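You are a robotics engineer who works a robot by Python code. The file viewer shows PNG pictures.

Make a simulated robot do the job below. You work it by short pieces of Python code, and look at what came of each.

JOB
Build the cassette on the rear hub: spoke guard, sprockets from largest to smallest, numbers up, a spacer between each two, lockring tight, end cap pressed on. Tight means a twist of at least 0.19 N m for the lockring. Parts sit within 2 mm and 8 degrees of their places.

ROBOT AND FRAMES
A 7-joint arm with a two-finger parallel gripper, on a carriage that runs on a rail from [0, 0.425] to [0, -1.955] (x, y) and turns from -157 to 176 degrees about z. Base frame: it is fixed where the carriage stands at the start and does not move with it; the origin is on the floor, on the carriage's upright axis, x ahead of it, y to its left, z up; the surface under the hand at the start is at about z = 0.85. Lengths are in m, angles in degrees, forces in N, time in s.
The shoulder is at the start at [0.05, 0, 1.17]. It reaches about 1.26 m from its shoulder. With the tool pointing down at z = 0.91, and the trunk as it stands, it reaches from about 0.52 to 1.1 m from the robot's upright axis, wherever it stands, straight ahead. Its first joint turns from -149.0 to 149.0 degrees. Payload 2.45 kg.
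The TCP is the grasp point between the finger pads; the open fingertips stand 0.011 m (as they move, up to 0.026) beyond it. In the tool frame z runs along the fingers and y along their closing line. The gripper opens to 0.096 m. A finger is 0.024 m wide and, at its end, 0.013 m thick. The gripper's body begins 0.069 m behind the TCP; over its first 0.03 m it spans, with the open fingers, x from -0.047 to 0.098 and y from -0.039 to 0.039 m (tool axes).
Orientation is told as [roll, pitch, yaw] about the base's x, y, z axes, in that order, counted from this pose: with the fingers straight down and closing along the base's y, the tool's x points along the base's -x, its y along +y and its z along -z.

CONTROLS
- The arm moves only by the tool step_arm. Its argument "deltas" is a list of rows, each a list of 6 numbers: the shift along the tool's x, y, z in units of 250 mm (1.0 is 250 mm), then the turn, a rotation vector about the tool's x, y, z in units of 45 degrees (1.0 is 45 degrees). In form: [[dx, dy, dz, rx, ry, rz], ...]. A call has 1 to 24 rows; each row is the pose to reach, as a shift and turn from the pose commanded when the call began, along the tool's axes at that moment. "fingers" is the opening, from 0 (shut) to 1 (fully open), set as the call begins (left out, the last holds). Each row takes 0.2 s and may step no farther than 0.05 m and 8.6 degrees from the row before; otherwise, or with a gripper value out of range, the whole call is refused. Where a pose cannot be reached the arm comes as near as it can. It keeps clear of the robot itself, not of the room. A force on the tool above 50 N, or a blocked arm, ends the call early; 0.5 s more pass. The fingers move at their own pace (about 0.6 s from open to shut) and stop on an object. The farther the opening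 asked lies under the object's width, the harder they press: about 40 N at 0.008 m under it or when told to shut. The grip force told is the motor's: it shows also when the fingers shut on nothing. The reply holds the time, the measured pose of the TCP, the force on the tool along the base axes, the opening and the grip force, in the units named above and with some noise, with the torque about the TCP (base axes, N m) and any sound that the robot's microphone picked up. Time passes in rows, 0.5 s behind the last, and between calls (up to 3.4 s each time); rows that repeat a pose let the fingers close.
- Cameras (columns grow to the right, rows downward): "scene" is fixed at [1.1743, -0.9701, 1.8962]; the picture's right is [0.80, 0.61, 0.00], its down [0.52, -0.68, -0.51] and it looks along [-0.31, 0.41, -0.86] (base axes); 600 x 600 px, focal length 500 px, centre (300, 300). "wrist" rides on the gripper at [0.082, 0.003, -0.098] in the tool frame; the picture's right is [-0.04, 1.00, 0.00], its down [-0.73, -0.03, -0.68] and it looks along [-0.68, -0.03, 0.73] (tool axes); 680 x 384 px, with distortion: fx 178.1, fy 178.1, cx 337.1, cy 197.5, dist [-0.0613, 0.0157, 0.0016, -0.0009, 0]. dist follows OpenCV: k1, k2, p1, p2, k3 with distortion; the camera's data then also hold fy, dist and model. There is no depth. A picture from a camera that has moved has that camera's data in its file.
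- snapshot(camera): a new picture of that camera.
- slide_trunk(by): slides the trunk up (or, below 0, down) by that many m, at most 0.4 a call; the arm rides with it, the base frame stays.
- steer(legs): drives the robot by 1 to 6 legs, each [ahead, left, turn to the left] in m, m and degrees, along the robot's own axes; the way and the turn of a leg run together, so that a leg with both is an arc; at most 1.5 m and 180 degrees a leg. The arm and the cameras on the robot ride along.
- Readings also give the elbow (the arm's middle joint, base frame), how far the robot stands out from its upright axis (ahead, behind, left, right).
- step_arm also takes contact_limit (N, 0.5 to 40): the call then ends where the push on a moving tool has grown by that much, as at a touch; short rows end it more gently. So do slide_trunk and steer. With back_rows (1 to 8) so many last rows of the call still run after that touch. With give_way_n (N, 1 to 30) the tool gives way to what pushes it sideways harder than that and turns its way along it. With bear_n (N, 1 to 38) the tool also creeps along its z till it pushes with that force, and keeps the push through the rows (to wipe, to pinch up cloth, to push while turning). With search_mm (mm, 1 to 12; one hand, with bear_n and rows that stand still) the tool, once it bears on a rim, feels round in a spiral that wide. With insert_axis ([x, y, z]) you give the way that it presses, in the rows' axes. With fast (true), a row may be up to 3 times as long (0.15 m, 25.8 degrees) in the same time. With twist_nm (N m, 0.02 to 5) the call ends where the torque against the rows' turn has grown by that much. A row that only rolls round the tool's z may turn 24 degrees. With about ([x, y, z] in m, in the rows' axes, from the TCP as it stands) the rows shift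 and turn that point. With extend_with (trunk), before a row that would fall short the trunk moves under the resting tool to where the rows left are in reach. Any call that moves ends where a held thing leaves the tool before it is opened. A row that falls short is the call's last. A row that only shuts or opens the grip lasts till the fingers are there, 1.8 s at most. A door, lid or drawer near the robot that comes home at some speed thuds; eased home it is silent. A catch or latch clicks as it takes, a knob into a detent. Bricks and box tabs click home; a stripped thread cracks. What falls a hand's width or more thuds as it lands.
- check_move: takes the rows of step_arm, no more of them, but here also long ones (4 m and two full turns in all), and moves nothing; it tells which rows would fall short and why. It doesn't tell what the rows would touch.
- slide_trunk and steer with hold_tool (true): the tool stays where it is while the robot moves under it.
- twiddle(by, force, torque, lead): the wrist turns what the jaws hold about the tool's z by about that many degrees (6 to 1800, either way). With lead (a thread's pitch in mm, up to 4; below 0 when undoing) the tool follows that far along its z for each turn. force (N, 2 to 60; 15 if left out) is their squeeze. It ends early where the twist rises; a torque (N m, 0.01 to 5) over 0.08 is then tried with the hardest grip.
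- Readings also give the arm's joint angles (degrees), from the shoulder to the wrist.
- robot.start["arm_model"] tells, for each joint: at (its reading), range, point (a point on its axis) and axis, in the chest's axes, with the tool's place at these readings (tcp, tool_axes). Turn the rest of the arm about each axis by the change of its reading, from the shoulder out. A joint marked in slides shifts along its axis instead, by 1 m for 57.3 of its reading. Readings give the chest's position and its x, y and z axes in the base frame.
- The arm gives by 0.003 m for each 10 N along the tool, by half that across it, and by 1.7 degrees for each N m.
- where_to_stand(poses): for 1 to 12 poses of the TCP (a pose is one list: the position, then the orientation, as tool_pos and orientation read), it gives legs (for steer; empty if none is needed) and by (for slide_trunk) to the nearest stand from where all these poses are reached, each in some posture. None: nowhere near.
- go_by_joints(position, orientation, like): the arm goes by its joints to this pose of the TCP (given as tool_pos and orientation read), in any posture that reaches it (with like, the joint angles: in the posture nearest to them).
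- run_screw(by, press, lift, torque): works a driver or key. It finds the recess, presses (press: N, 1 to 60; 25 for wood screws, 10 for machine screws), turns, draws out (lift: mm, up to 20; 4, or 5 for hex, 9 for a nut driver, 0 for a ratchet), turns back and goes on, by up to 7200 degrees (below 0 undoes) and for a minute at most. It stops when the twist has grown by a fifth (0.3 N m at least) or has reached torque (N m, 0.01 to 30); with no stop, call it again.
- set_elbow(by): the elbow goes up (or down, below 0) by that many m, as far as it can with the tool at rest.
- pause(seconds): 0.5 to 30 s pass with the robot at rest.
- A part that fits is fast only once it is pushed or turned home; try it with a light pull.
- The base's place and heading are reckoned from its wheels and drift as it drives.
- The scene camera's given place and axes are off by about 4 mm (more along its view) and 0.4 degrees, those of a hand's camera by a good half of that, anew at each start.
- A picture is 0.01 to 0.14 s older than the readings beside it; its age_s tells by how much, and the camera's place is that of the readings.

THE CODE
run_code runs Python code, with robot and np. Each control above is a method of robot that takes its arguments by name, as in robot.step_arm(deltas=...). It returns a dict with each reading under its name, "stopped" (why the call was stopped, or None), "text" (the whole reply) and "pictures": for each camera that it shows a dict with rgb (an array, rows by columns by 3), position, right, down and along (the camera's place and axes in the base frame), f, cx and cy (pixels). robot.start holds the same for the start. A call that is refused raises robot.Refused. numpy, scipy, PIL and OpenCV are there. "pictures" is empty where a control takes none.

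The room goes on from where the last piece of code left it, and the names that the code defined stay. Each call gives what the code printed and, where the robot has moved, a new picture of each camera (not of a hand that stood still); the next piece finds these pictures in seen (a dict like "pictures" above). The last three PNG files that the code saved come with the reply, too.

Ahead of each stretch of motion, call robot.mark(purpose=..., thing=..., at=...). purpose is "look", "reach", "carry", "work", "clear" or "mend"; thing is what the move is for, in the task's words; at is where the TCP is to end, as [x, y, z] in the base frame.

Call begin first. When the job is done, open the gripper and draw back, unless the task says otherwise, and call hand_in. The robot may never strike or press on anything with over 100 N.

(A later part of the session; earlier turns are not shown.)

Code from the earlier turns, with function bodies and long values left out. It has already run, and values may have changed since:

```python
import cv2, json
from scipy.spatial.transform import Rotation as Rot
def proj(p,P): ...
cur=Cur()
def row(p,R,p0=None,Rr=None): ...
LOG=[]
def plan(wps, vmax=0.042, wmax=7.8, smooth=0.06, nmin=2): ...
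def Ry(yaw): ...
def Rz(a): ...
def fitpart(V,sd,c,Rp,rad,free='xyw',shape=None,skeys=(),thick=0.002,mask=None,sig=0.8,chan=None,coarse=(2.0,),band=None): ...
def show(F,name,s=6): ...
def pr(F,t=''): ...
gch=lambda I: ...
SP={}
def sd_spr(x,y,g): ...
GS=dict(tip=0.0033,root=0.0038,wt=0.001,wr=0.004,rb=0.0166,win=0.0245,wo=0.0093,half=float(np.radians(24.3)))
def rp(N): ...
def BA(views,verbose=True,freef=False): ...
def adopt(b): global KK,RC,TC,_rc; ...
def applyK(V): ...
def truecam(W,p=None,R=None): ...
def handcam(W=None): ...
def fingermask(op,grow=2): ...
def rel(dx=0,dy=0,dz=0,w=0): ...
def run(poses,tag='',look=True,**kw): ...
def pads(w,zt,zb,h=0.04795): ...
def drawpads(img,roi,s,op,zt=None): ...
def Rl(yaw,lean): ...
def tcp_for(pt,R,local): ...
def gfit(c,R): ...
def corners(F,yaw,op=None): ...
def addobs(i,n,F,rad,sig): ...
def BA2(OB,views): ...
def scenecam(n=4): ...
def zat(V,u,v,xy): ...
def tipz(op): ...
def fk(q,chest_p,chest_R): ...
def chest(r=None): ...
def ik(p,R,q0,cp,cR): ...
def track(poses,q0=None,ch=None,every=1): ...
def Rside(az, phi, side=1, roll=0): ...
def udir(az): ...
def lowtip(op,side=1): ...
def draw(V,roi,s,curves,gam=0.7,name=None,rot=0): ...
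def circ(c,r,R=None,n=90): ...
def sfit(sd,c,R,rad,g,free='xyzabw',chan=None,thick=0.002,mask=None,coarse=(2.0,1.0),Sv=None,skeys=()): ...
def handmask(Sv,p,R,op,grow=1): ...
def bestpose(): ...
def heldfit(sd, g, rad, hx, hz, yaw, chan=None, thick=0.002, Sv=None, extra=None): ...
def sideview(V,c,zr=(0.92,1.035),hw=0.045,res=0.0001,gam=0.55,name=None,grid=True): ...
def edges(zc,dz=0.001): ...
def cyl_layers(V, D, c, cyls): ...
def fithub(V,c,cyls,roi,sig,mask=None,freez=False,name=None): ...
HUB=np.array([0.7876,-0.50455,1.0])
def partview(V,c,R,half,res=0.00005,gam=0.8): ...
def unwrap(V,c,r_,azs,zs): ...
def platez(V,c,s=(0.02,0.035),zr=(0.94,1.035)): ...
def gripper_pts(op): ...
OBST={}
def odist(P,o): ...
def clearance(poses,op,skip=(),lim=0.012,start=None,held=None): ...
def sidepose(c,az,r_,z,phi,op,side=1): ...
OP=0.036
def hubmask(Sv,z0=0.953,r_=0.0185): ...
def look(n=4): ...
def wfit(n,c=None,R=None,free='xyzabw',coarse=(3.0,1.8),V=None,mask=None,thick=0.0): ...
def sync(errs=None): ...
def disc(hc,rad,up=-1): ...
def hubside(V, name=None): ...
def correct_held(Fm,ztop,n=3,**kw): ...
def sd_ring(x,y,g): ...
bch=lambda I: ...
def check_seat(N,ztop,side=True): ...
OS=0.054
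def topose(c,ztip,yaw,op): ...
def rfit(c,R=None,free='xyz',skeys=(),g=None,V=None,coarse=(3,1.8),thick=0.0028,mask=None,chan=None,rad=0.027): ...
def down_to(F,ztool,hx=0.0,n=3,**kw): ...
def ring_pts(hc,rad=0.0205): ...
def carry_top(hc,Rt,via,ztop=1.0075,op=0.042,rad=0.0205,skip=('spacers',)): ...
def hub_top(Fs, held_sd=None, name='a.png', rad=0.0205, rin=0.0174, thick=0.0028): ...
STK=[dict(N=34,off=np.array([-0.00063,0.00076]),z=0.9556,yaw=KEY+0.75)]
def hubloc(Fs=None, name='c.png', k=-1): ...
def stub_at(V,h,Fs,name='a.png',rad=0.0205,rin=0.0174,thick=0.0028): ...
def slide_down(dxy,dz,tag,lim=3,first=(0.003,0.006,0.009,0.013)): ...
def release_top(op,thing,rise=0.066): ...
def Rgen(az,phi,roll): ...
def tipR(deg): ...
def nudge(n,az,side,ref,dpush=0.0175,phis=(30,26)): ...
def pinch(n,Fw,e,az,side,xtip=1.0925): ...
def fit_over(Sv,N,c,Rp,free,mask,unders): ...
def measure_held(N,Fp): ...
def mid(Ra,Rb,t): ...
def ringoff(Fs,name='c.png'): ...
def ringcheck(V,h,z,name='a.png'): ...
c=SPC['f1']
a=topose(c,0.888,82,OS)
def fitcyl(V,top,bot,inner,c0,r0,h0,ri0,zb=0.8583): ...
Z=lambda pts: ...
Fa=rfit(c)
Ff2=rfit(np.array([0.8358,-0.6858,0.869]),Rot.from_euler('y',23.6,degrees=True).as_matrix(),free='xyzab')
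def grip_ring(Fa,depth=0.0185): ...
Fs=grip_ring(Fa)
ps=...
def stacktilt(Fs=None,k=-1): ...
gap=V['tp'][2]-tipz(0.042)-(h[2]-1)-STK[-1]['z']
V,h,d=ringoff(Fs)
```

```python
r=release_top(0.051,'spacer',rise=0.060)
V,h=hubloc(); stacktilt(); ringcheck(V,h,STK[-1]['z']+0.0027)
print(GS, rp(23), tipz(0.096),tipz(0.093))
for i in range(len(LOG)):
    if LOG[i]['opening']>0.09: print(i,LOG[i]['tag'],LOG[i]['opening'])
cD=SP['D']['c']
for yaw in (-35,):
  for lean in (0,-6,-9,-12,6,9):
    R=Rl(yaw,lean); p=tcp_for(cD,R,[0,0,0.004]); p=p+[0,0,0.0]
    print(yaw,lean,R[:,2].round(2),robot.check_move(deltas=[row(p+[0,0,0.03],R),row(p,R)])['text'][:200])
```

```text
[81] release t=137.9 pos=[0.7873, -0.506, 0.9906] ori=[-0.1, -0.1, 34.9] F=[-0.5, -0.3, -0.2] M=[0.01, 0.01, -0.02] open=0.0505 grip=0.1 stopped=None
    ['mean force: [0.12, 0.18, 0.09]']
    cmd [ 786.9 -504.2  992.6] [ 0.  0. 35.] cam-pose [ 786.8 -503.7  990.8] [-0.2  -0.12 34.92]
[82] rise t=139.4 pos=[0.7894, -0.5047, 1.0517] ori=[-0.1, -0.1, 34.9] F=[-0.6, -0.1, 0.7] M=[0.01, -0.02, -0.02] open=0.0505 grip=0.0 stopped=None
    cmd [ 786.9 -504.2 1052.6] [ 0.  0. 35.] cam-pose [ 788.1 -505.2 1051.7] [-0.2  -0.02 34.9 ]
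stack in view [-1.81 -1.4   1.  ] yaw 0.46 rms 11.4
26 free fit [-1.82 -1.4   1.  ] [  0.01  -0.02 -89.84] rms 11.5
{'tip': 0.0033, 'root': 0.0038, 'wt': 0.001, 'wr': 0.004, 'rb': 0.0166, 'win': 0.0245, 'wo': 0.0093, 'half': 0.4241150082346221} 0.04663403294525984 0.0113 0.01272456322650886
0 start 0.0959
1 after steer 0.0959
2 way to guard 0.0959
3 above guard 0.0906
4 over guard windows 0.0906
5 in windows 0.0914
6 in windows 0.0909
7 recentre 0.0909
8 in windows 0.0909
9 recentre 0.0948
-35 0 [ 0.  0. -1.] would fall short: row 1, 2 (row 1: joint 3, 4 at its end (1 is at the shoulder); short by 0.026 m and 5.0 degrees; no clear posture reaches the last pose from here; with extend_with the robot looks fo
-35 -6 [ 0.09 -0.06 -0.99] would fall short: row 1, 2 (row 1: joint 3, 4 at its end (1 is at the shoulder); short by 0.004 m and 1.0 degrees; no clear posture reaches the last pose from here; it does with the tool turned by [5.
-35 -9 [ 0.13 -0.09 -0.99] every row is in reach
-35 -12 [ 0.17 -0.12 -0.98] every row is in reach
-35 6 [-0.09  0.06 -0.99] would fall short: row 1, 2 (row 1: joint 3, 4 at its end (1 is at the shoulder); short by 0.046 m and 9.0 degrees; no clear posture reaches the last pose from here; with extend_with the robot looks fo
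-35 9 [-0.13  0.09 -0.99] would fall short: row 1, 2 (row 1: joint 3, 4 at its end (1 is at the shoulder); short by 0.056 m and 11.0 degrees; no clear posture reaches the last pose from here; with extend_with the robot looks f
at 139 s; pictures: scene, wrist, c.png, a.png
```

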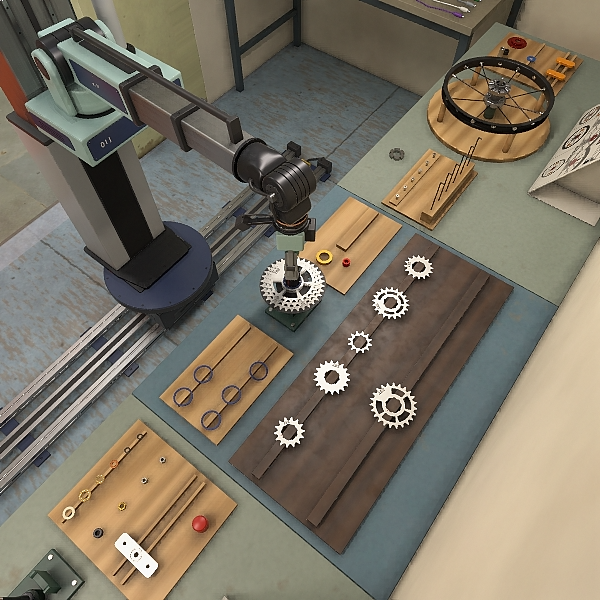

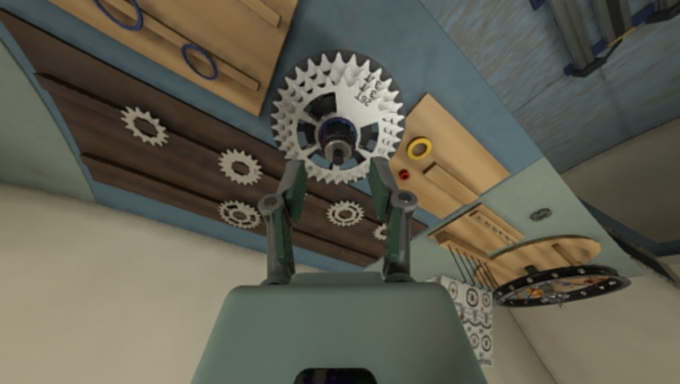

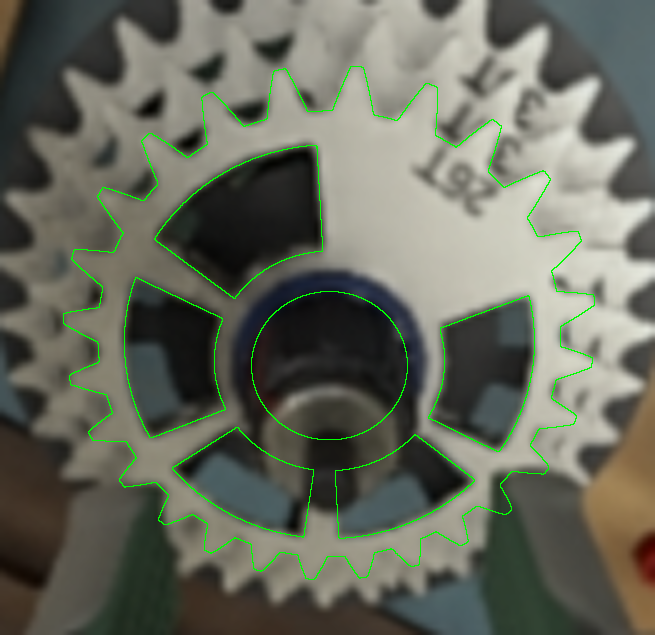

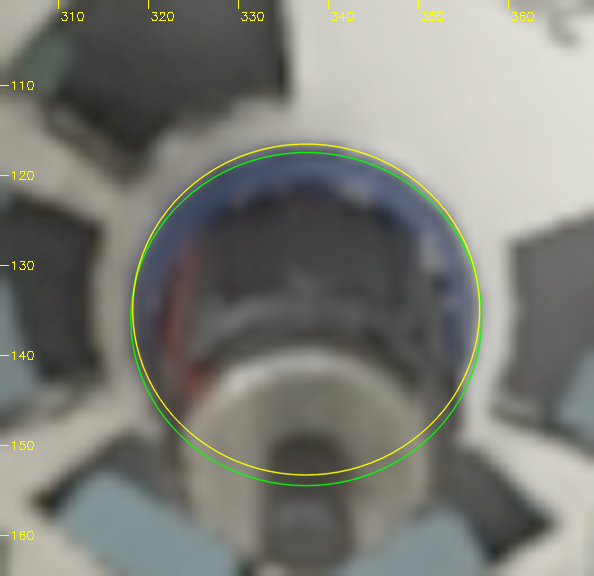

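```python
STK[-1]['yaw']=-89.84
def Rx(a): return Rot.from_euler('x',a,degrees=True).as_matrix()
RD=Rl(-39,-10.5); RD1=RD@Rx(-4); cdir=RD[:,1]; OF=0.0959
A=np.array([0,-OF/2,tipz(OF)])
tipA=lambda c,out,dz: c-cdir*(rp(23)+out)+[0,0,dz]
pre=(tcp_for(tipA(cD,0.0035,0.012),RD1,A),RD1)
fin=(tcp_for(tipA(cD,-0.002,-0.0065),RD,A),RD)
ps=plan([(cur.p+[0.10,-0.02,-0.005],mid(cur.R,RD1,0.35)),(pre[0]+[-0.02,0.005,0.04],mid(cur.R,RD1,0.92)),pre])
clearance(ps,OF,lim=0.02); clearance([fin],OF,start=pre,skip='D',lim=0.02); print(len(ps))
print(robot.check_move(deltas=[row(p,R) for p,R in ps+[fin,(fin[0]+[0.004,0,0],RD),(fin[0]+[0.002,0,0.02],RD)]])['text'])
```

```text
clearance: {'finger-D': (np.float64(9.9), 11), 'finger-railF': (np.float64(19.0), 11)}
clearance: {'finger-board': (np.float64(5.7), 0), 'finger-railF': (np.float64(5.7), 0), 'finger-table': (np.float64(11.7), 0)}
12
every row is in reach
at 139 s; pictures: scene, wrist
```

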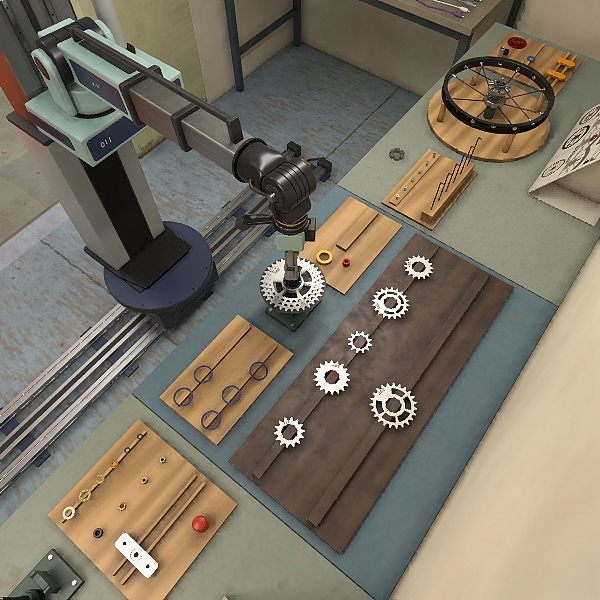

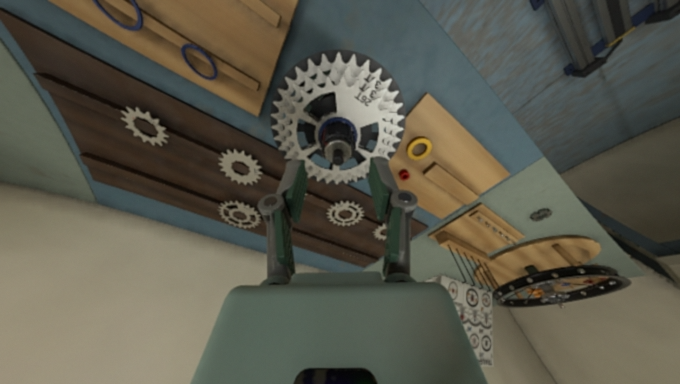

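```python
robot.mark(purpose='reach',thing='sprocket (23 teeth)',at=list(fin[0]))
r=run(ps,'above 23T',fingers=1.0)
Fd=wfit('D',coarse=(4,2.5,1.5)); show(Fd,'a.png',7); print('in hand',Fd['hc']*1000)
V=truecam(cur.W)
for s_ in (-1,1):
    t=V['tp']+V['tR']@np.array([0,s_*OF/2,tipz(OF)])-Fd['c']; print(s_,'out',(s_*t@cdir-rp(23))*1000,'side',t@np.cross(cdir,[0,0,1])*1000,'above',t[2]*1000)
```

```text
[83] above 23T t=142.2 pos=[1.1102, -0.5757, 0.898] ori=[4.1, -10.5, -39.0] F=[0.0, 0.4, -0.2] M=[0.02, 0.03, -0.01] open=0.0956 grip=0.0 stopped=None
    cmd [1106.7 -573.7  899.1] [  4.  -10.5 -39. ] cam-pose [1109.2 -575.4  898.4] [  4.21 -10.56 -38.95]
D [1111.88 -573.51  872.25] [   0.     -0.11 -104.84] vs stored [ 1.19 -0.56 -0.43] rms 6.1
in hand [ 3.9033  1.2407 26.0563]
-1 out 3.5029077818680627 side 1.8534265338872131 above 11.580401071240809
1 out -1.131369524481389 side 0.4836841022285176 above 18.508598824097945
at 142 s; pictures: scene, wrist, a.png
```

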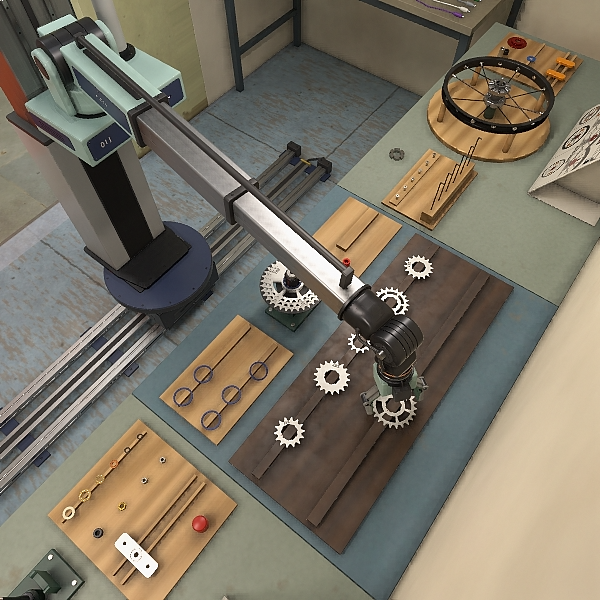

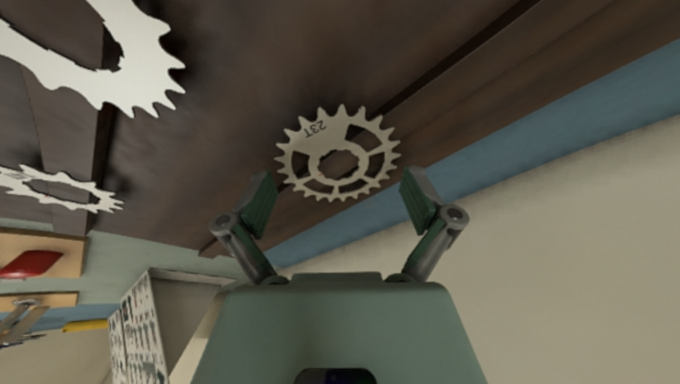

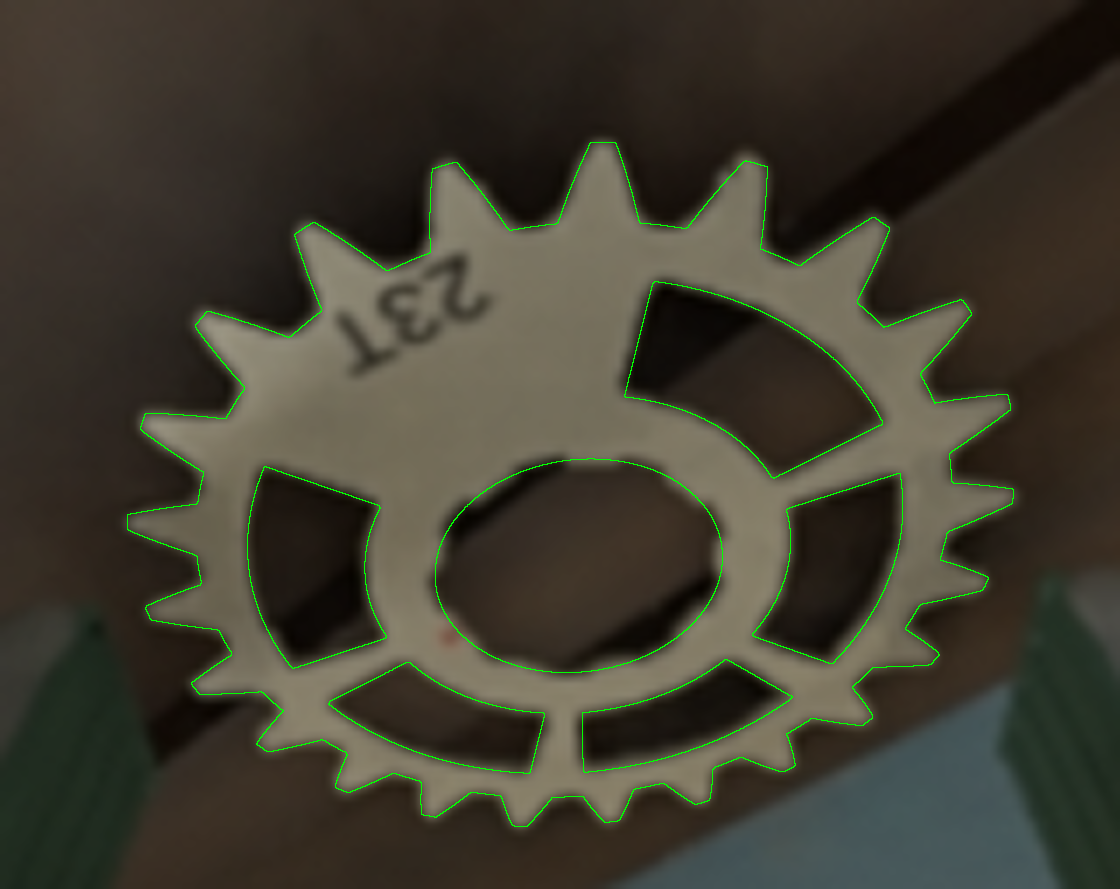

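```python
sd_=np.cross(cdir,[0,0,1]); p0=cur.p-sd_*0.0006
ps=[(p0-[0,0,z]+cdir*u,cur.R) for z,u in [(0.005,0),(0.010,0),(0.0145,0),(0.0165,0.0005),(0.0165,0.003),(0.0165,0.0055)]]
r=run(ps,'finger beside rim',contact_limit=6)
def rimcheck(n,F0):
    V=truecam(cur.W); m=np.ones((384,680),np.uint8)
    F=wfit(n,F0['c'],F0['R'],coarse=(3,1.8)); show(F,'a.png',7); print('in hand',F['hc']*1000); op=V['opening']
    for s_ in (-1,1):
        t=V['tp']+V['tR']@np.array([0,s_*op/2,tipz(op)])-F['c']; print(s_,'out',(s_*t@cdir-rp(SP[n]['N']))*1000,'side',t@sd_*1000,'above',t[2]*1000)
    return F
Fd2=rimcheck('D',Fd)
```

```text
[84] finger beside rim t=143.8 pos=[1.1111, -0.5697, 0.8813] ori=[4.2, -10.6, -39.0] F=[-0.6, -0.2, -0.1] M=[0.02, 0.05, -0.03] open=0.0956 grip=0.4 stopped=None
    cmd [1109.7 -569.   882.6] [  4.  -10.5 -39. ] cam-pose [1111.5 -569.7  881.5] [  4.24 -10.53 -39.03]
D [1115.74 -569.5   872.13] [   0.01   -0.05 -105.55] vs stored [ 5.05  3.45 -0.55] rms 5.5
in hand [-1.3762  2.1195  9.946 ]
-1 out 3.0337698180459767 side -0.4252513298413806 above -5.40222428081405
1 out -0.9630410875772488 side -1.660940801572816 above 1.5509988384644346
at 144 s; pictures: scene, wrist, a.png
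```

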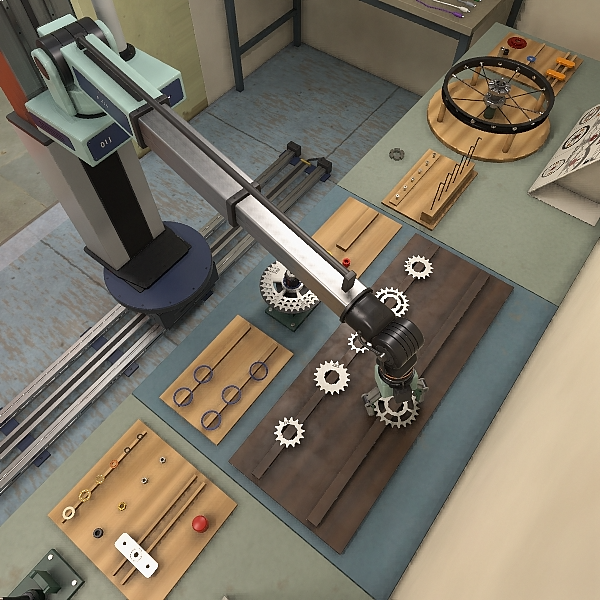

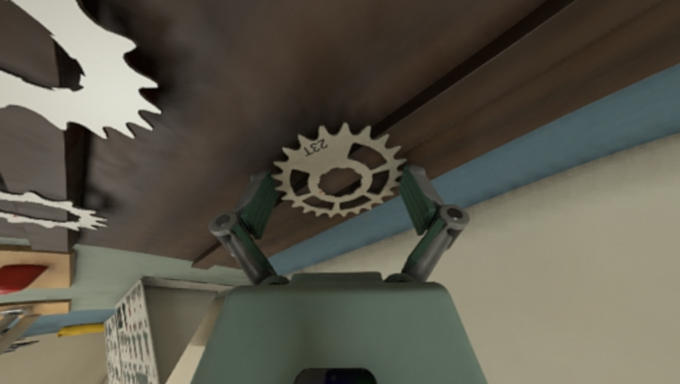

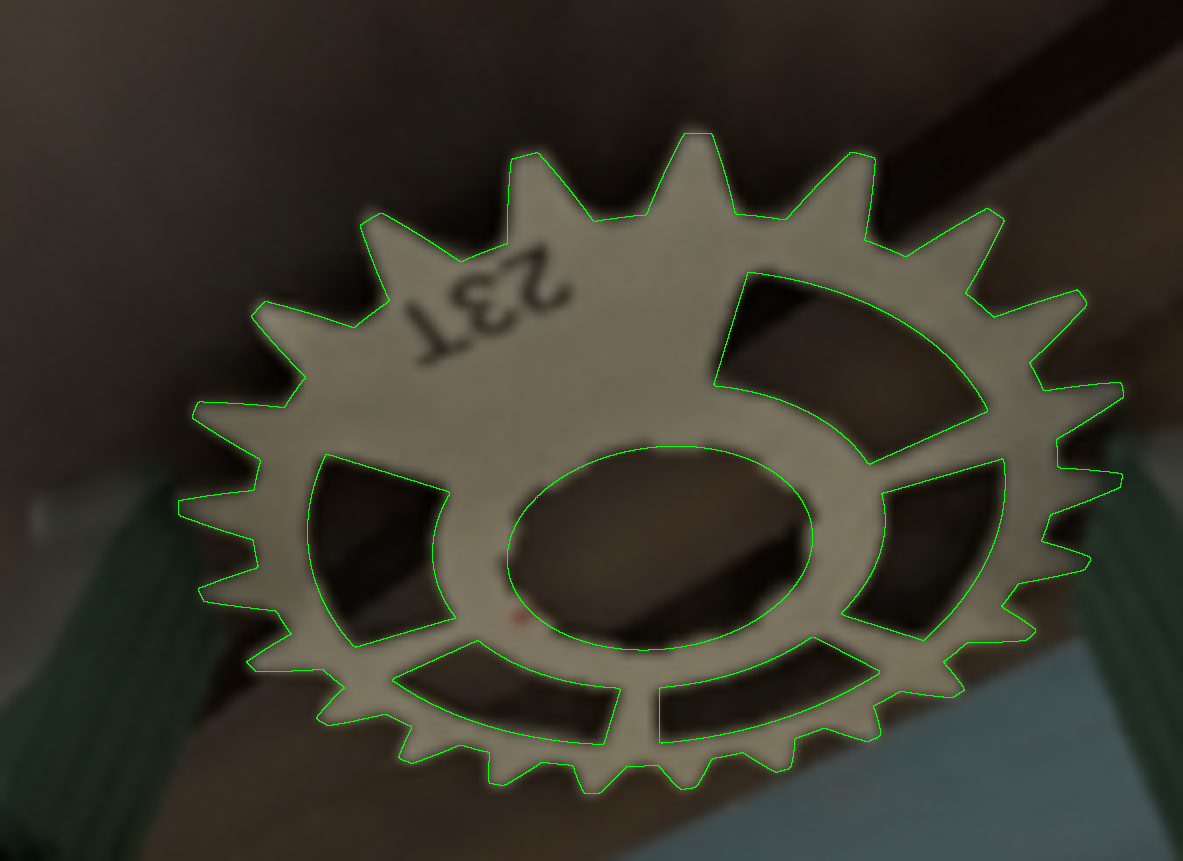

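```python
e_=Fd['c']-SP['D']['c']; SP['D']['c']=np.r_[(Fd2['c']-e_)[:2],0.8727]; SP['D']['yaw']=Fd2['ori'][2]; cD=SP['D']['c']; print(cD)
OBST['D']=('c',cD[:2],0.050,0.8703,0.8727) if OBST['D'][0]=='c' else OBST['D']
e=sidepose(cD,0,rp(23)+0.011,0.879,31,OP,-1)
ps=plan([(cur.p-cdir*0.002+[-0.004,0,0.03],cur.R),(e[0]+[0.015,0,0.045],mid(cur.R,e[1],0.6)),(e[0]+[-0.002,0,0.018],mid(cur.R,e[1],0.95)),e],smooth=0.05)
clearance(ps[:2],OF,lim=0.02,skip='D'); clearance(ps[2:],OF,start=ps[1],lim=0.012); clearance(ps[2:],OP,start=ps[1],lim=0.015); print(len(ps),[(p_*1000).round(0) for p_,R_ in ps[:3]]); q=track(ps,every=3)
for test in ([sidepose(cD,0,rp(23)-0.013,0.873,26,OP,-1)],[sidepose(cD+[0.011,0,0],0,0.029,0.8736,16,OP,-1)]):
    clearance(test,OP,skip='D',start=test[0],lim=0.01); q=track(test,q)
Rh=Rside(15.6,0,-1); track([(tcp_for(HUB,Rh,[0,0,0.056]),Rh)],q)
print(robot.check_move(deltas=[row(p,R) for p,R in ps])['text'])
```

```text
[ 1.1146 -0.5689  0.8727]
clearance: {'finger-railF': (np.float64(7.5), 0), 'finger-board': (np.float64(9.8), 0), 'finger-table': (np.float64(15.8), 0)}
clearance: {'arm-hub': (np.float64(-8.5), 9), 'finger-board': (np.float64(-8.3), 9), 'arm-axle': (np.float64(-6.9), 9), 'knuckle-railN': (np.float64(-3.4), 9), 'link-railN': (np.float64(-3.4), 9), 'finger-table': (np.float64(-2.3), 9), 'knuckle-F': (np.float64(-1.2), 9), 'finger-F': (np.float64(-1.1), 8), 'link-F': (np.float64(-0.5), 9), 'finger-railN': (np.float64(5.0), 9), 'arm-stack3': (np.float64(7.2), 9), 'wrist-stack3': (np.float64(7.5), 9), 'knuckle-board': (np.float64(7.6), 9), 'link-board': (np.float64(8.6), 9), 'arm-stack2': (np.float64(9.5), 9), 'wrist-stack': (np.float64(10.0), 9), 'wrist-guard': (np.float64(11.4), 9), 'wrist-stack2': (np.float64(11.8), 9)}
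clearance: {'arm-hub': (np.float64(-8.5), 9), 'arm-axle': (np.float64(-6.9), 9), 'arm-stack3': (np.float64(7.2), 9), 'wrist-stack3': (np.float64(7.5), 9), 'arm-stack2': (np.float64(9.5), 9), 'finger-board': (np.float64(9.6), 9), 'finger-D': (np.float64(9.9), 9), 'wrist-stack': (np.float64(10.0), 9), 'knuckle-F': (np.float64(11.3), 9), 'wrist-guard': (np.float64(11.4), 9), 'wrist-stack2': (np.float64(11.8), 9), 'link-F': (np.float64(12.1), 9), 'arm-stack': (np.float64(12.6), 9)}
12 [array([1107., -570.,  894.]), array([1101., -570.,  913.]), array([1093., -570.,  922.])]
0 [ 1.107 -0.57   0.894] [  8.  87.  16.  16.  -2. -75.  30.] wrist [ 1.067 -0.557  1.107]
3 [ 1.085 -0.57   0.929] [ 10.  88.  15.  15.   6. -66.  39.] wrist [ 1.004 -0.576  1.13 ]
6 [ 1.061 -0.569  0.949] [ 11.  87.  13.  13.  14. -51.  49.] wrist [ 0.929 -0.584  1.12 ]
9 [ 1.045 -0.569  0.931] [ 11.  83.  11.  11.  22. -32.  58.] wrist [ 0.872 -0.576  1.06 ]
11 [ 1.044 -0.569  0.908] [ 11.  80.  11.  11.  26. -23.  60.] wrist [ 0.858 -0.569  1.02 ]
clearance: {'arm-hub': (np.float64(-21.3), 0), 'arm-stack3': (np.float64(-13.1), 0), 'arm-axle': (np.float64(-12.8), 0), 'arm-stack2': (np.float64(-10.9), 0), 'arm-stack': (np.float64(-8.4), 0), 'arm-guard': (np.float64(-5.5), 0), 'wrist-stack': (np.float64(1.8), 0), 'finger-board': (np.float64(3.0), 0), 'wrist-guard': (np.float64(3.4), 0), 'wrist-stack2': (np.float64(3.5), 0), 'wrist-stack3': (np.float64(3.7), 0), 'finger-table': (np.float64(9.0), 0)}
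0 [ 1.065 -0.569  0.901] [ 11.  78.  11.  11.  35. -18.  51.] wrist [ 0.87  -0.569  0.996]
clearance: {'arm-stack3': (np.float64(-47.3), 0), 'arm-stack2': (np.float64(-45.1), 0), 'arm-stack': (np.float64(-43.3), 0), 'arm-guard': (np.float64(-39.5), 0), 'arm-hub': (np.float64(-24.8), 0), 'arm-axle': (np.float64(-12.3), 0), 'wrist-guard': (np.float64(0.8), 0), 'wrist-stack3': (np.float64(1.9), 0), 'finger-board': (np.float64(2.8), 0), 'wrist-stack': (np.float64(3.3), 0), 'finger-railF': (np.float64(3.4), 0), 'wrist-stack2': (np.float64(6.6), 0), 'body-F': (np.float64(7.0), 0), 'knuckle-board': (np.float64(7.3), 0), 'link-board': (np.float64(7.6), 0), 'finger-table': (np.float64(8.8), 0), 'link-F': (np.float64(8.9), 0)}
0 [ 1.076 -0.569  0.898] [ 11.  76.  11.  11.  79. -11.   8.] wrist [ 0.868 -0.569  0.958]
0 [ 0.734 -0.52   1.   ] [ 19.  71.   2.   2. 114. -40. -30.] wrist [ 0.525 -0.578  1.   ]
every row is in reach
at 144 s; pictures: scene, wrist
```

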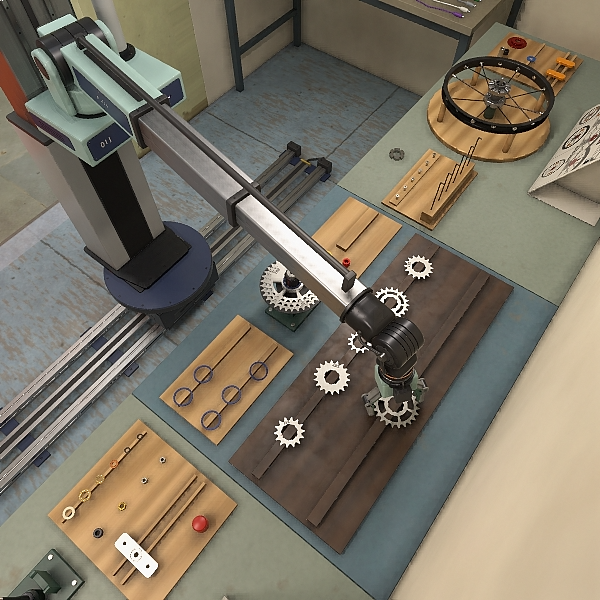

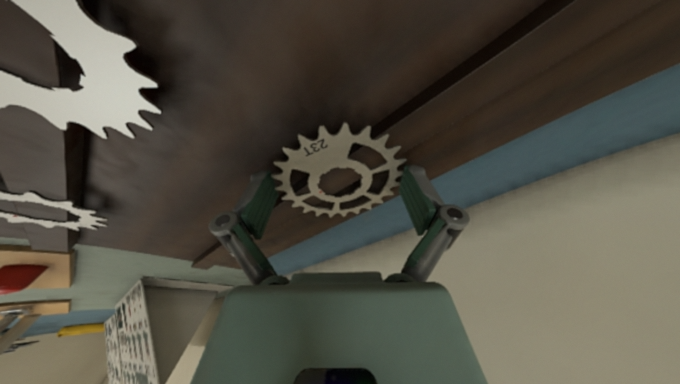

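```python
print(cur.r['trunk travel left (down, up)'], chest())
def clr(p,R,op,dz=0,skip=(),dy=0):
    GP=gripper_pts(op); cp,cR=chest(); sh=cp+cR@[0.05,0,0]+[0,dy,dz]
    parts={k:p+v@R.T for k,v in GP.items()}; w=p-0.2166*R[:,2]; ax=(sh-w)/np.linalg.norm(sh-w); parts['arm']=w+np.linspace(0,0.4,41)[:,None]*ax
    out={}
    for k,P in parts.items():
        for n,o in OBST.items():
            if n in skip: continue
            out[k+'-'+n]=odist(P,o)-(0.055 if k=='arm' else 0)
    return out
for dz in (0,0.15,0.3):
  for az in (10,15,20,25):
    s=''
    for phi in (16,20,24):
        c2=cD+udir(az)*(0.0105/np.cos(np.radians(az))); rf=(c2[0]-1.0965+0.012*np.sin(np.radians(az)))/np.cos(np.radians(az))
        p,R=sidepose(c2,az,rf,0.8736,phi,OP,-1); o=clr(p,R,OP,dz,skip=('D',))
        a_=min((v,k) for k,v in o.items() if k.startswith(('arm','wrist')))
        s+=' | phi %d %s %.0f'%(phi,a_[1],a_[0]*1000)
    print('dz',dz,'az',az,'rf %.1f'%(rf*1000),s)
```

```text
[-0.675, 0.035] (array([ 0.    , -0.4047,  1.1697]), array([[ 0.9999,  0.0106,  0.    ],
       [-0.0106,  0.9999,  0.    ],
       [ 0.    ,  0.    ,  1.    ]]))
dz 0 az 10 rf 31.1  | phi 16 arm-stack -28 | phi 20 arm-stack -16 | phi 24 arm-stack3 -4
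dz 0 az 15 rf 32.8  | phi 16 arm-stack -14 | phi 20 arm-stack -5 | phi 24 arm-stack 5
dz 0 az 20 rf 34.8  | phi 16 arm-guard 1 | phi 20 arm-stack 7 | phi 24 arm-stack 15
dz 0 az 25 rf 37.1  | phi 16 arm-guard 15 | phi 20 arm-stack 20 | phi 24 arm-stack 27
dz 0.15 az 10 rf 31.1  | phi 16 arm-stack -18 | phi 20 arm-stack -6 | phi 24 arm-stack 7
dz 0.15 az 15 rf 32.8  | phi 16 arm-stack -4 | phi 20 arm-stack 6 | phi 24 arm-stack 17
dz 0.15 az 20 rf 34.8  | phi 16 arm-stack 11 | phi 20 arm-stack 19 | phi 24 arm-stack 28
dz 0.15 az 25 rf 37.1  | phi 16 wrist-F 22 | phi 20 wrist-F 32 | phi 24 arm-stack 41
dz 0.3 az 10 rf 31.1  | phi 16 arm-stack -12 | phi 20 arm-stack 0 | phi 24 arm-stack 13
dz 0.3 az 15 rf 32.8  | phi 16 arm-stack 3 | phi 20 arm-stack 13 | phi 24 arm-stack 25
dz 0.3 az 20 rf 34.8  | phi 16 arm-stack 19 | phi 20 arm-stack 28 | phi 24 arm-stack 37
dz 0.3 az 25 rf 37.1  | phi 16 wrist-F 22 | phi 20 wrist-F 32 | phi 24 wrist-F 42
at 144 s; pictures: none, as the robot has not moved
```

```python
az=24; RT=rp(23)+0.0033
e=sidepose(cD,az,RT+0.010,0.877,31,OP,-1)
ps=plan([(cur.p-cdir*0.002+[-0.004,0,0.03],cur.R),(e[0]+[0.015,0.005,0.045],mid(cur.R,e[1],0.6)),(e[0]+[-0.002,0,0.018],mid(cur.R,e[1],0.95)),e],smooth=0.05)
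clearance(ps[:2],OF,lim=0.02,skip='D'); clearance(ps[2:],OP,start=ps[1],lim=0.02); print(len(ps),[(p_*1000).round(0) for p_,R_ in ps[:3]]); q=track(ps,every=4)
c2=cD+udir(az)*0.0115
for test in ([sidepose(cD,az,rp(23)-0.013,0.873,27,OP,-1)],[sidepose(c2,az,0.0366,0.8736,20,OP,-1)]):
    clearance(test,OP,skip='D',start=test[0],lim=0.02); q=track(test,q)
Rh=Rside(15.6+az,0,-1); t=[(tcp_for(HUB-[0,0,0.018],Rh,[0,0,0.063]),Rh)]; track(t,q); clearance(t,0.002,start=t[0],lim=0.02)
print(robot.check_move(deltas=[row(p,R) for p,R in ps])['text'])
```

```text
clearance: {'finger-railF': (np.float64(7.4), 0), 'finger-board': (np.float64(9.8), 0), 'finger-table': (np.float64(15.8), 0)}
clearance: {'finger-board': (np.float64(7.6), 8), 'knuckle-F': (np.float64(9.0), 8), 'link-F': (np.float64(10.1), 8), 'finger-D': (np.float64(10.8), 0), 'finger-table': (np.float64(13.6), 8), 'finger-F': (np.float64(15.2), 8), 'finger-railF': (np.float64(17.6), 0)}
11 [array([1107., -570.,  894.]), array([1101., -572.,  913.]), array([1093., -577.,  923.])]
0 [ 1.107 -0.57   0.894] [  8.  87.  16.  16.  -2. -75.  30.] wrist [ 1.067 -0.557  1.107]
4 [ 1.077 -0.586  0.938] [ 12.  88.  14.  14.  17. -65.  31.] wrist [ 0.982 -0.622  1.129]
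8 [ 1.05  -0.598  0.93 ] [ 17.  83.  12.  12.  45. -49.  25.] wrist [ 0.894 -0.669  1.062]
10 [ 1.048 -0.599  0.906] [ 17.  80.  12.  12.  55. -44.  19.] wrist [ 0.878 -0.674  1.018]
clearance: {'finger-board': (np.float64(3.1), 0), 'finger-table': (np.float64(9.1), 0), 'finger-railF': (np.float64(9.2), 0), 'link-F': (np.float64(14.3), 0), 'knuckle-board': (np.float64(16.1), 0), 'link-board': (np.float64(16.9), 0), 'knuckle-F': (np.float64(18.9), 0)}
0 [ 1.07  -0.589  0.901] [ 17.  79.  13.  13.  61. -42.  14.] wrist [ 0.893 -0.667  0.999]
clearance: {'finger-board': (np.float64(3.1), 0), 'finger-railF': (np.float64(3.4), 0), 'finger-table': (np.float64(9.1), 0), 'knuckle-board': (np.float64(10.7), 0), 'link-F': (np.float64(11.1), 0), 'link-board': (np.float64(11.2), 0), 'body-F': (np.float64(13.8), 0), 'knuckle-table': (np.float64(16.7), 0), 'link-table': (np.float64(17.2), 0), 'arm-stack': (np.float64(17.8), 0), 'arm-guard': (np.float64(18.0), 0), 'body-railN': (np.float64(19.0), 0)}
0 [ 1.075 -0.587  0.9  ] [ 17.  77.  13.  13.  74. -40.   4.] wrist [ 0.889 -0.67   0.974]
0 [ 0.739 -0.545  0.982] [ 27.  72.   5.   5.  97. -69. -19.] wrist [ 0.572 -0.683  0.982]
clearance: {'finger-stack3': (np.float64(2.8), 0), 'finger-stack2': (np.float64(7.5), 0), 'knuckle-stack': (np.float64(8.3), 0), 'knuckle-guard': (np.float64(9.8), 0), 'link-guard': (np.float64(11.3), 0), 'finger-stack': (np.float64(12.0), 0), 'link-stack': (np.float64(12.0), 0), 'knuckle-stack2': (np.float64(12.9), 0), 'finger-guard': (np.float64(16.0), 0), 'finger-hub': (np.float64(19.0), 0), 'link-stack2': (np.float64(19.5), 0), 'knuckle-stack3': (np.float64(19.8), 0)}
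every row is in reach
at 144 s; pictures: scene, wrist
```

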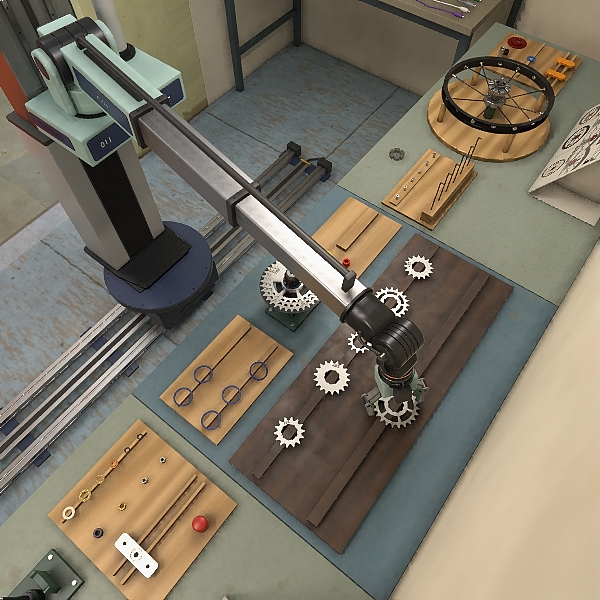

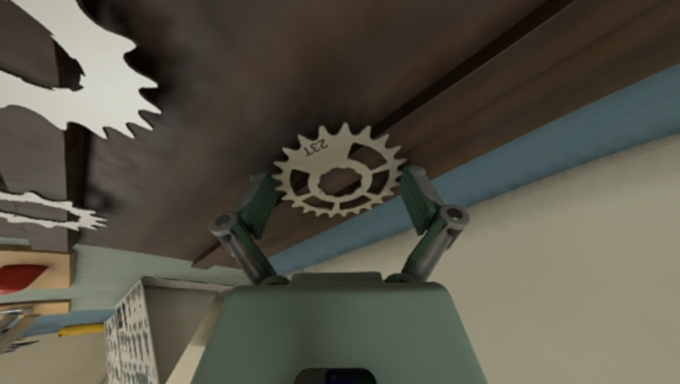

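```python
robot.mark(purpose='mend',thing='sprocket (23 teeth)',at=list(e[0]))
run([(cur.p-cdir*0.002+[0,0,0.003],cur.R)]+ps[:2],'off the rim',look=False)
r=run(ps[2:],'before 23T',fingers=OP/0.096)
Fi=wfit('I',coarse=(4,2.5,1.5)); show(Fi,'b.png',9); e_=Fi['c']-SP['I']['c']
Fd=wfit('D',coarse=(4,2.5,1.5)); show(Fd,'a.png',6)
Ff=wfit('F',coarse=(4,2.5,1.5)); show(Ff,'c.png',5)
V=truecam(cur.W); tp=V['tp']+V['tR']@lowtip(OP,-1); print('tip',tp*1000,(tp-Fd['c'])*1000)
```

```text
[85] off the rim t=144.9 pos=[1.1053, -0.5739, 0.9113] ori=[6.4, -10.6, -40.4] F=[-0.5, 0.3, -0.2] M=[0.03, 0.02, -0.04] open=0.0956 grip=0.1 stopped=None
    cmd [1101.4 -572.3  913.4] [  6.32 -10.61 -40.24] cam-pose [1105.2 -572.5  912.2] [  6.37 -10.54 -40.31]
[86] before 23T t=147.2 pos=[1.0494, -0.6005, 0.9042] ori=[59.3, 0.2, -66.2] F=[-0.3, -0.1, -0.5] M=[0.05, -0.03, -0.02] open=0.0356 grip=0.1 stopped=None
    cmd [1047.5 -598.8  906.1] [ 59.   0. -66.] cam-pose [1048.6 -599.4  904.4] [ 59.27   0.28 -66.13]
I [ 971.49 -493.8   872.69] [  0.    0.  -85.3] vs stored [0. 0. 0.] rms 0.0
D [1115.12 -568.86  872.56] [   0.26    0.05 -105.67] vs stored [ 0.57  0.09 -0.14] rms 5.5
F [ 971.36 -601.29  872.14] [  -0.03    0.14 -163.23] vs stored [ 0.61 -0.1  -0.55] rms 10.8
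tip [1060.941  -593.7645  875.4501] [-54.1778 -24.9077   2.8925]
at 147 s; pictures: scene, wrist, a.png, c.png
```

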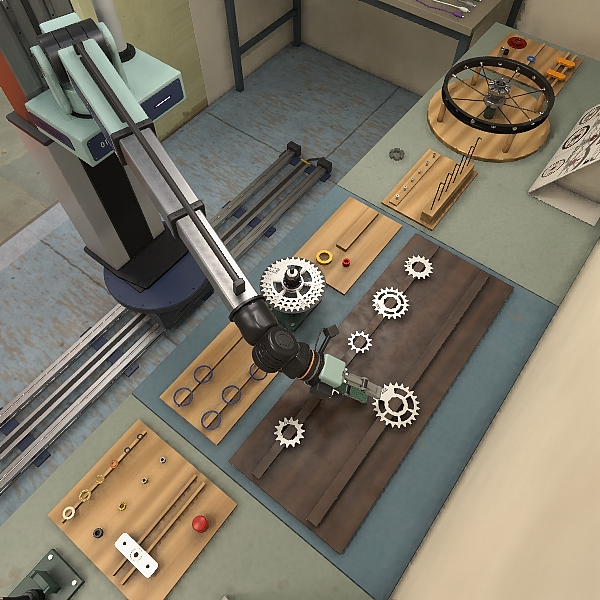

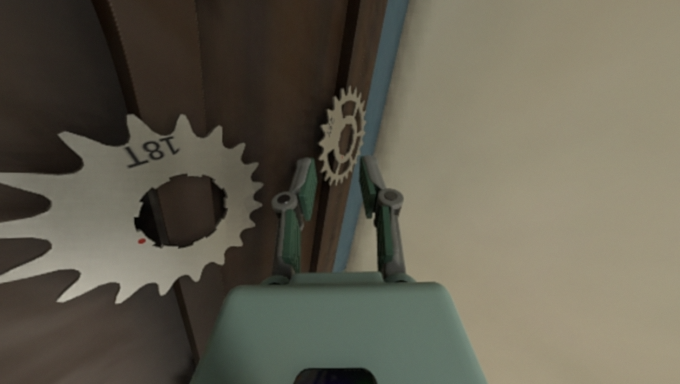

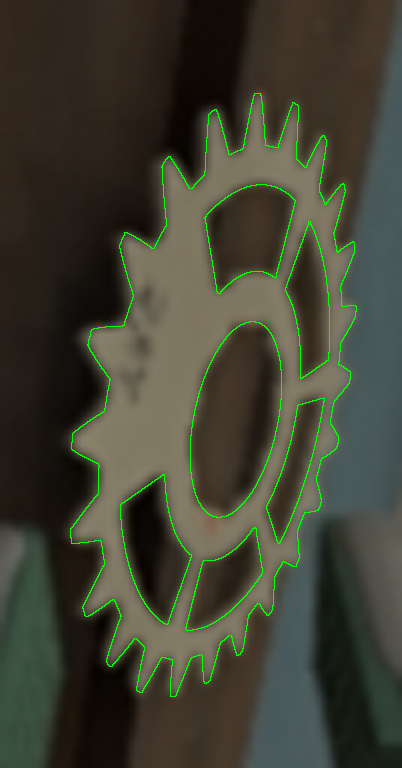

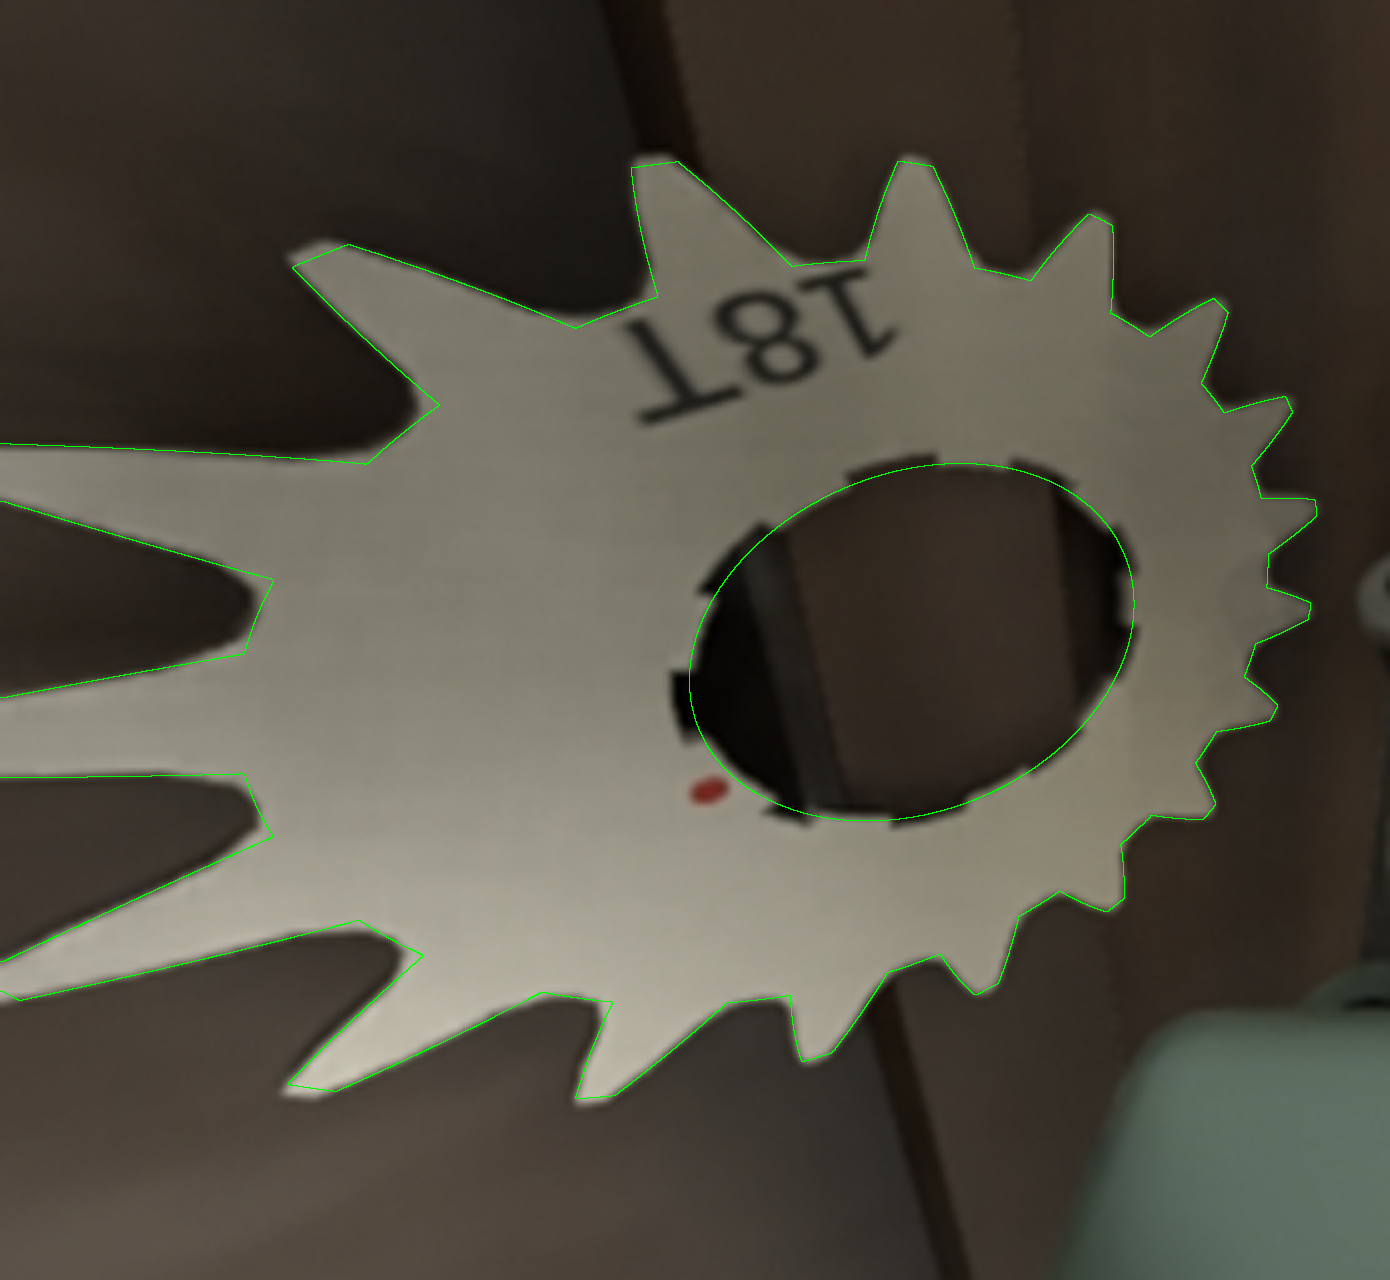

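```python
e_=Ff['c']-SP['F']['c']; sync([e_])
tp0=cur.p+cur.R@lowtip(OP,-1); c=tp0+(Fd['c']-tp); print(c)
zt=c[2]+0.0005; R_=rp(23); r0=np.linalg.norm((tp-Fd['c'])[:2]); r1=R_-0.0005-0.0125
rs=np.linspace(r0,r1,7)[1:]
ps=[sidepose(c,az,r_,zt+(0.0005 if i==0 else 0),31-4*max(0,i-1)/4,OP,-1) for i,r_ in enumerate(rs)]
ps+=[ps[-1],sidepose(c,az,r1+0.004,zt,27,OP,-1)]
clearance(ps,OP,skip='D',lim=0.008)
robot.mark(purpose='work',thing='sprocket (23 teeth)',at=list(ps[-1][0]))
r=run(ps,'nudge',contact_limit=12)
Sv=scenecam(); p,R=bestpose()
F=sfit(sd_spr,SP['D']['c']+udir(az)*0.0125-[0,0,0.001],tipR(12)@Rz(SP['D']['yaw']),R_+0.01,dict(GS,N=23),'xyabw',thick=0,mask=handmask(Sv,p,R,OP),Sv=Sv,coarse=(3,2,1)); pr(dict(F,g={}),'scene')
show(F,'b.png',8)
Fr=wfit('F',coarse=(4,2.5,1.5)); e=Fr['c']-SP['F']['c']
V=truecam(cur.W); V['position']=V['position']-e; V['tp']=V['tp']-e
Fw=wfit('D',F['c'],F['R'],V=V,coarse=(2.5,1.5)); show(Fw,'a.png',6)
tp=V['tp']+V['tR']@lowtip(OP,-1); print('tilt',np.degrees(np.arccos(Fw['R'][2,2])),'tip',tp*1000,'r',np.linalg.norm((Fw['c']-tp)[:2])*1000,'az',np.degrees(np.arctan2(*(Fw['c']-tp)[1::-1])),'below top',(Fw['R'].T@(tp-Fw['c']))[2]*1000)
```

```text
sync [1048.  -599.3  905. ] [ 59.21   0.19 -66.11]
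[ 1.1145 -0.5688  0.8731]
clearance: {'finger-board': (np.float64(3.7), 5), 'knuckle-F': (np.float64(7.1), 0), 'link-F': (np.float64(7.3), 0)}
[87] nudge t=149.3 pos=[1.0692, -0.5914, 0.9021] ori=[62.9, 0.0, -66.2] F=[0.2, 0.2, -0.8] M=[0.0, -0.01, 0.02] open=0.0356 grip=0.1 stopped=None
    cmd [1066.1 -590.4  901.6] [ 63.   0. -66.] cam-pose [1068.4 -590.9  901.4] [ 62.9   -0.09 -66.15]
scene [1125.11 -566.46  871.7 ] [ -12.42   -4.36 -109.48] rms 24.79 {}
F [ 973.06 -602.52  871.99] [   0.3    -0.08 -163.16] vs stored [ 2.31 -1.32 -0.7 ] rms 11.9
D [1124.43 -566.13  872.68] [ -11.85   -4.53 -109.32] vs stored [ 9.88  2.82 -0.02] rms 7.7
tilt 12.680063219808014 tip [1080.1765 -583.3665  874.0364] r 47.48965557899892 az 21.28645968207182 below top -8.470185371500957
at 149 s; pictures: scene, wrist, b.png, a.png
```

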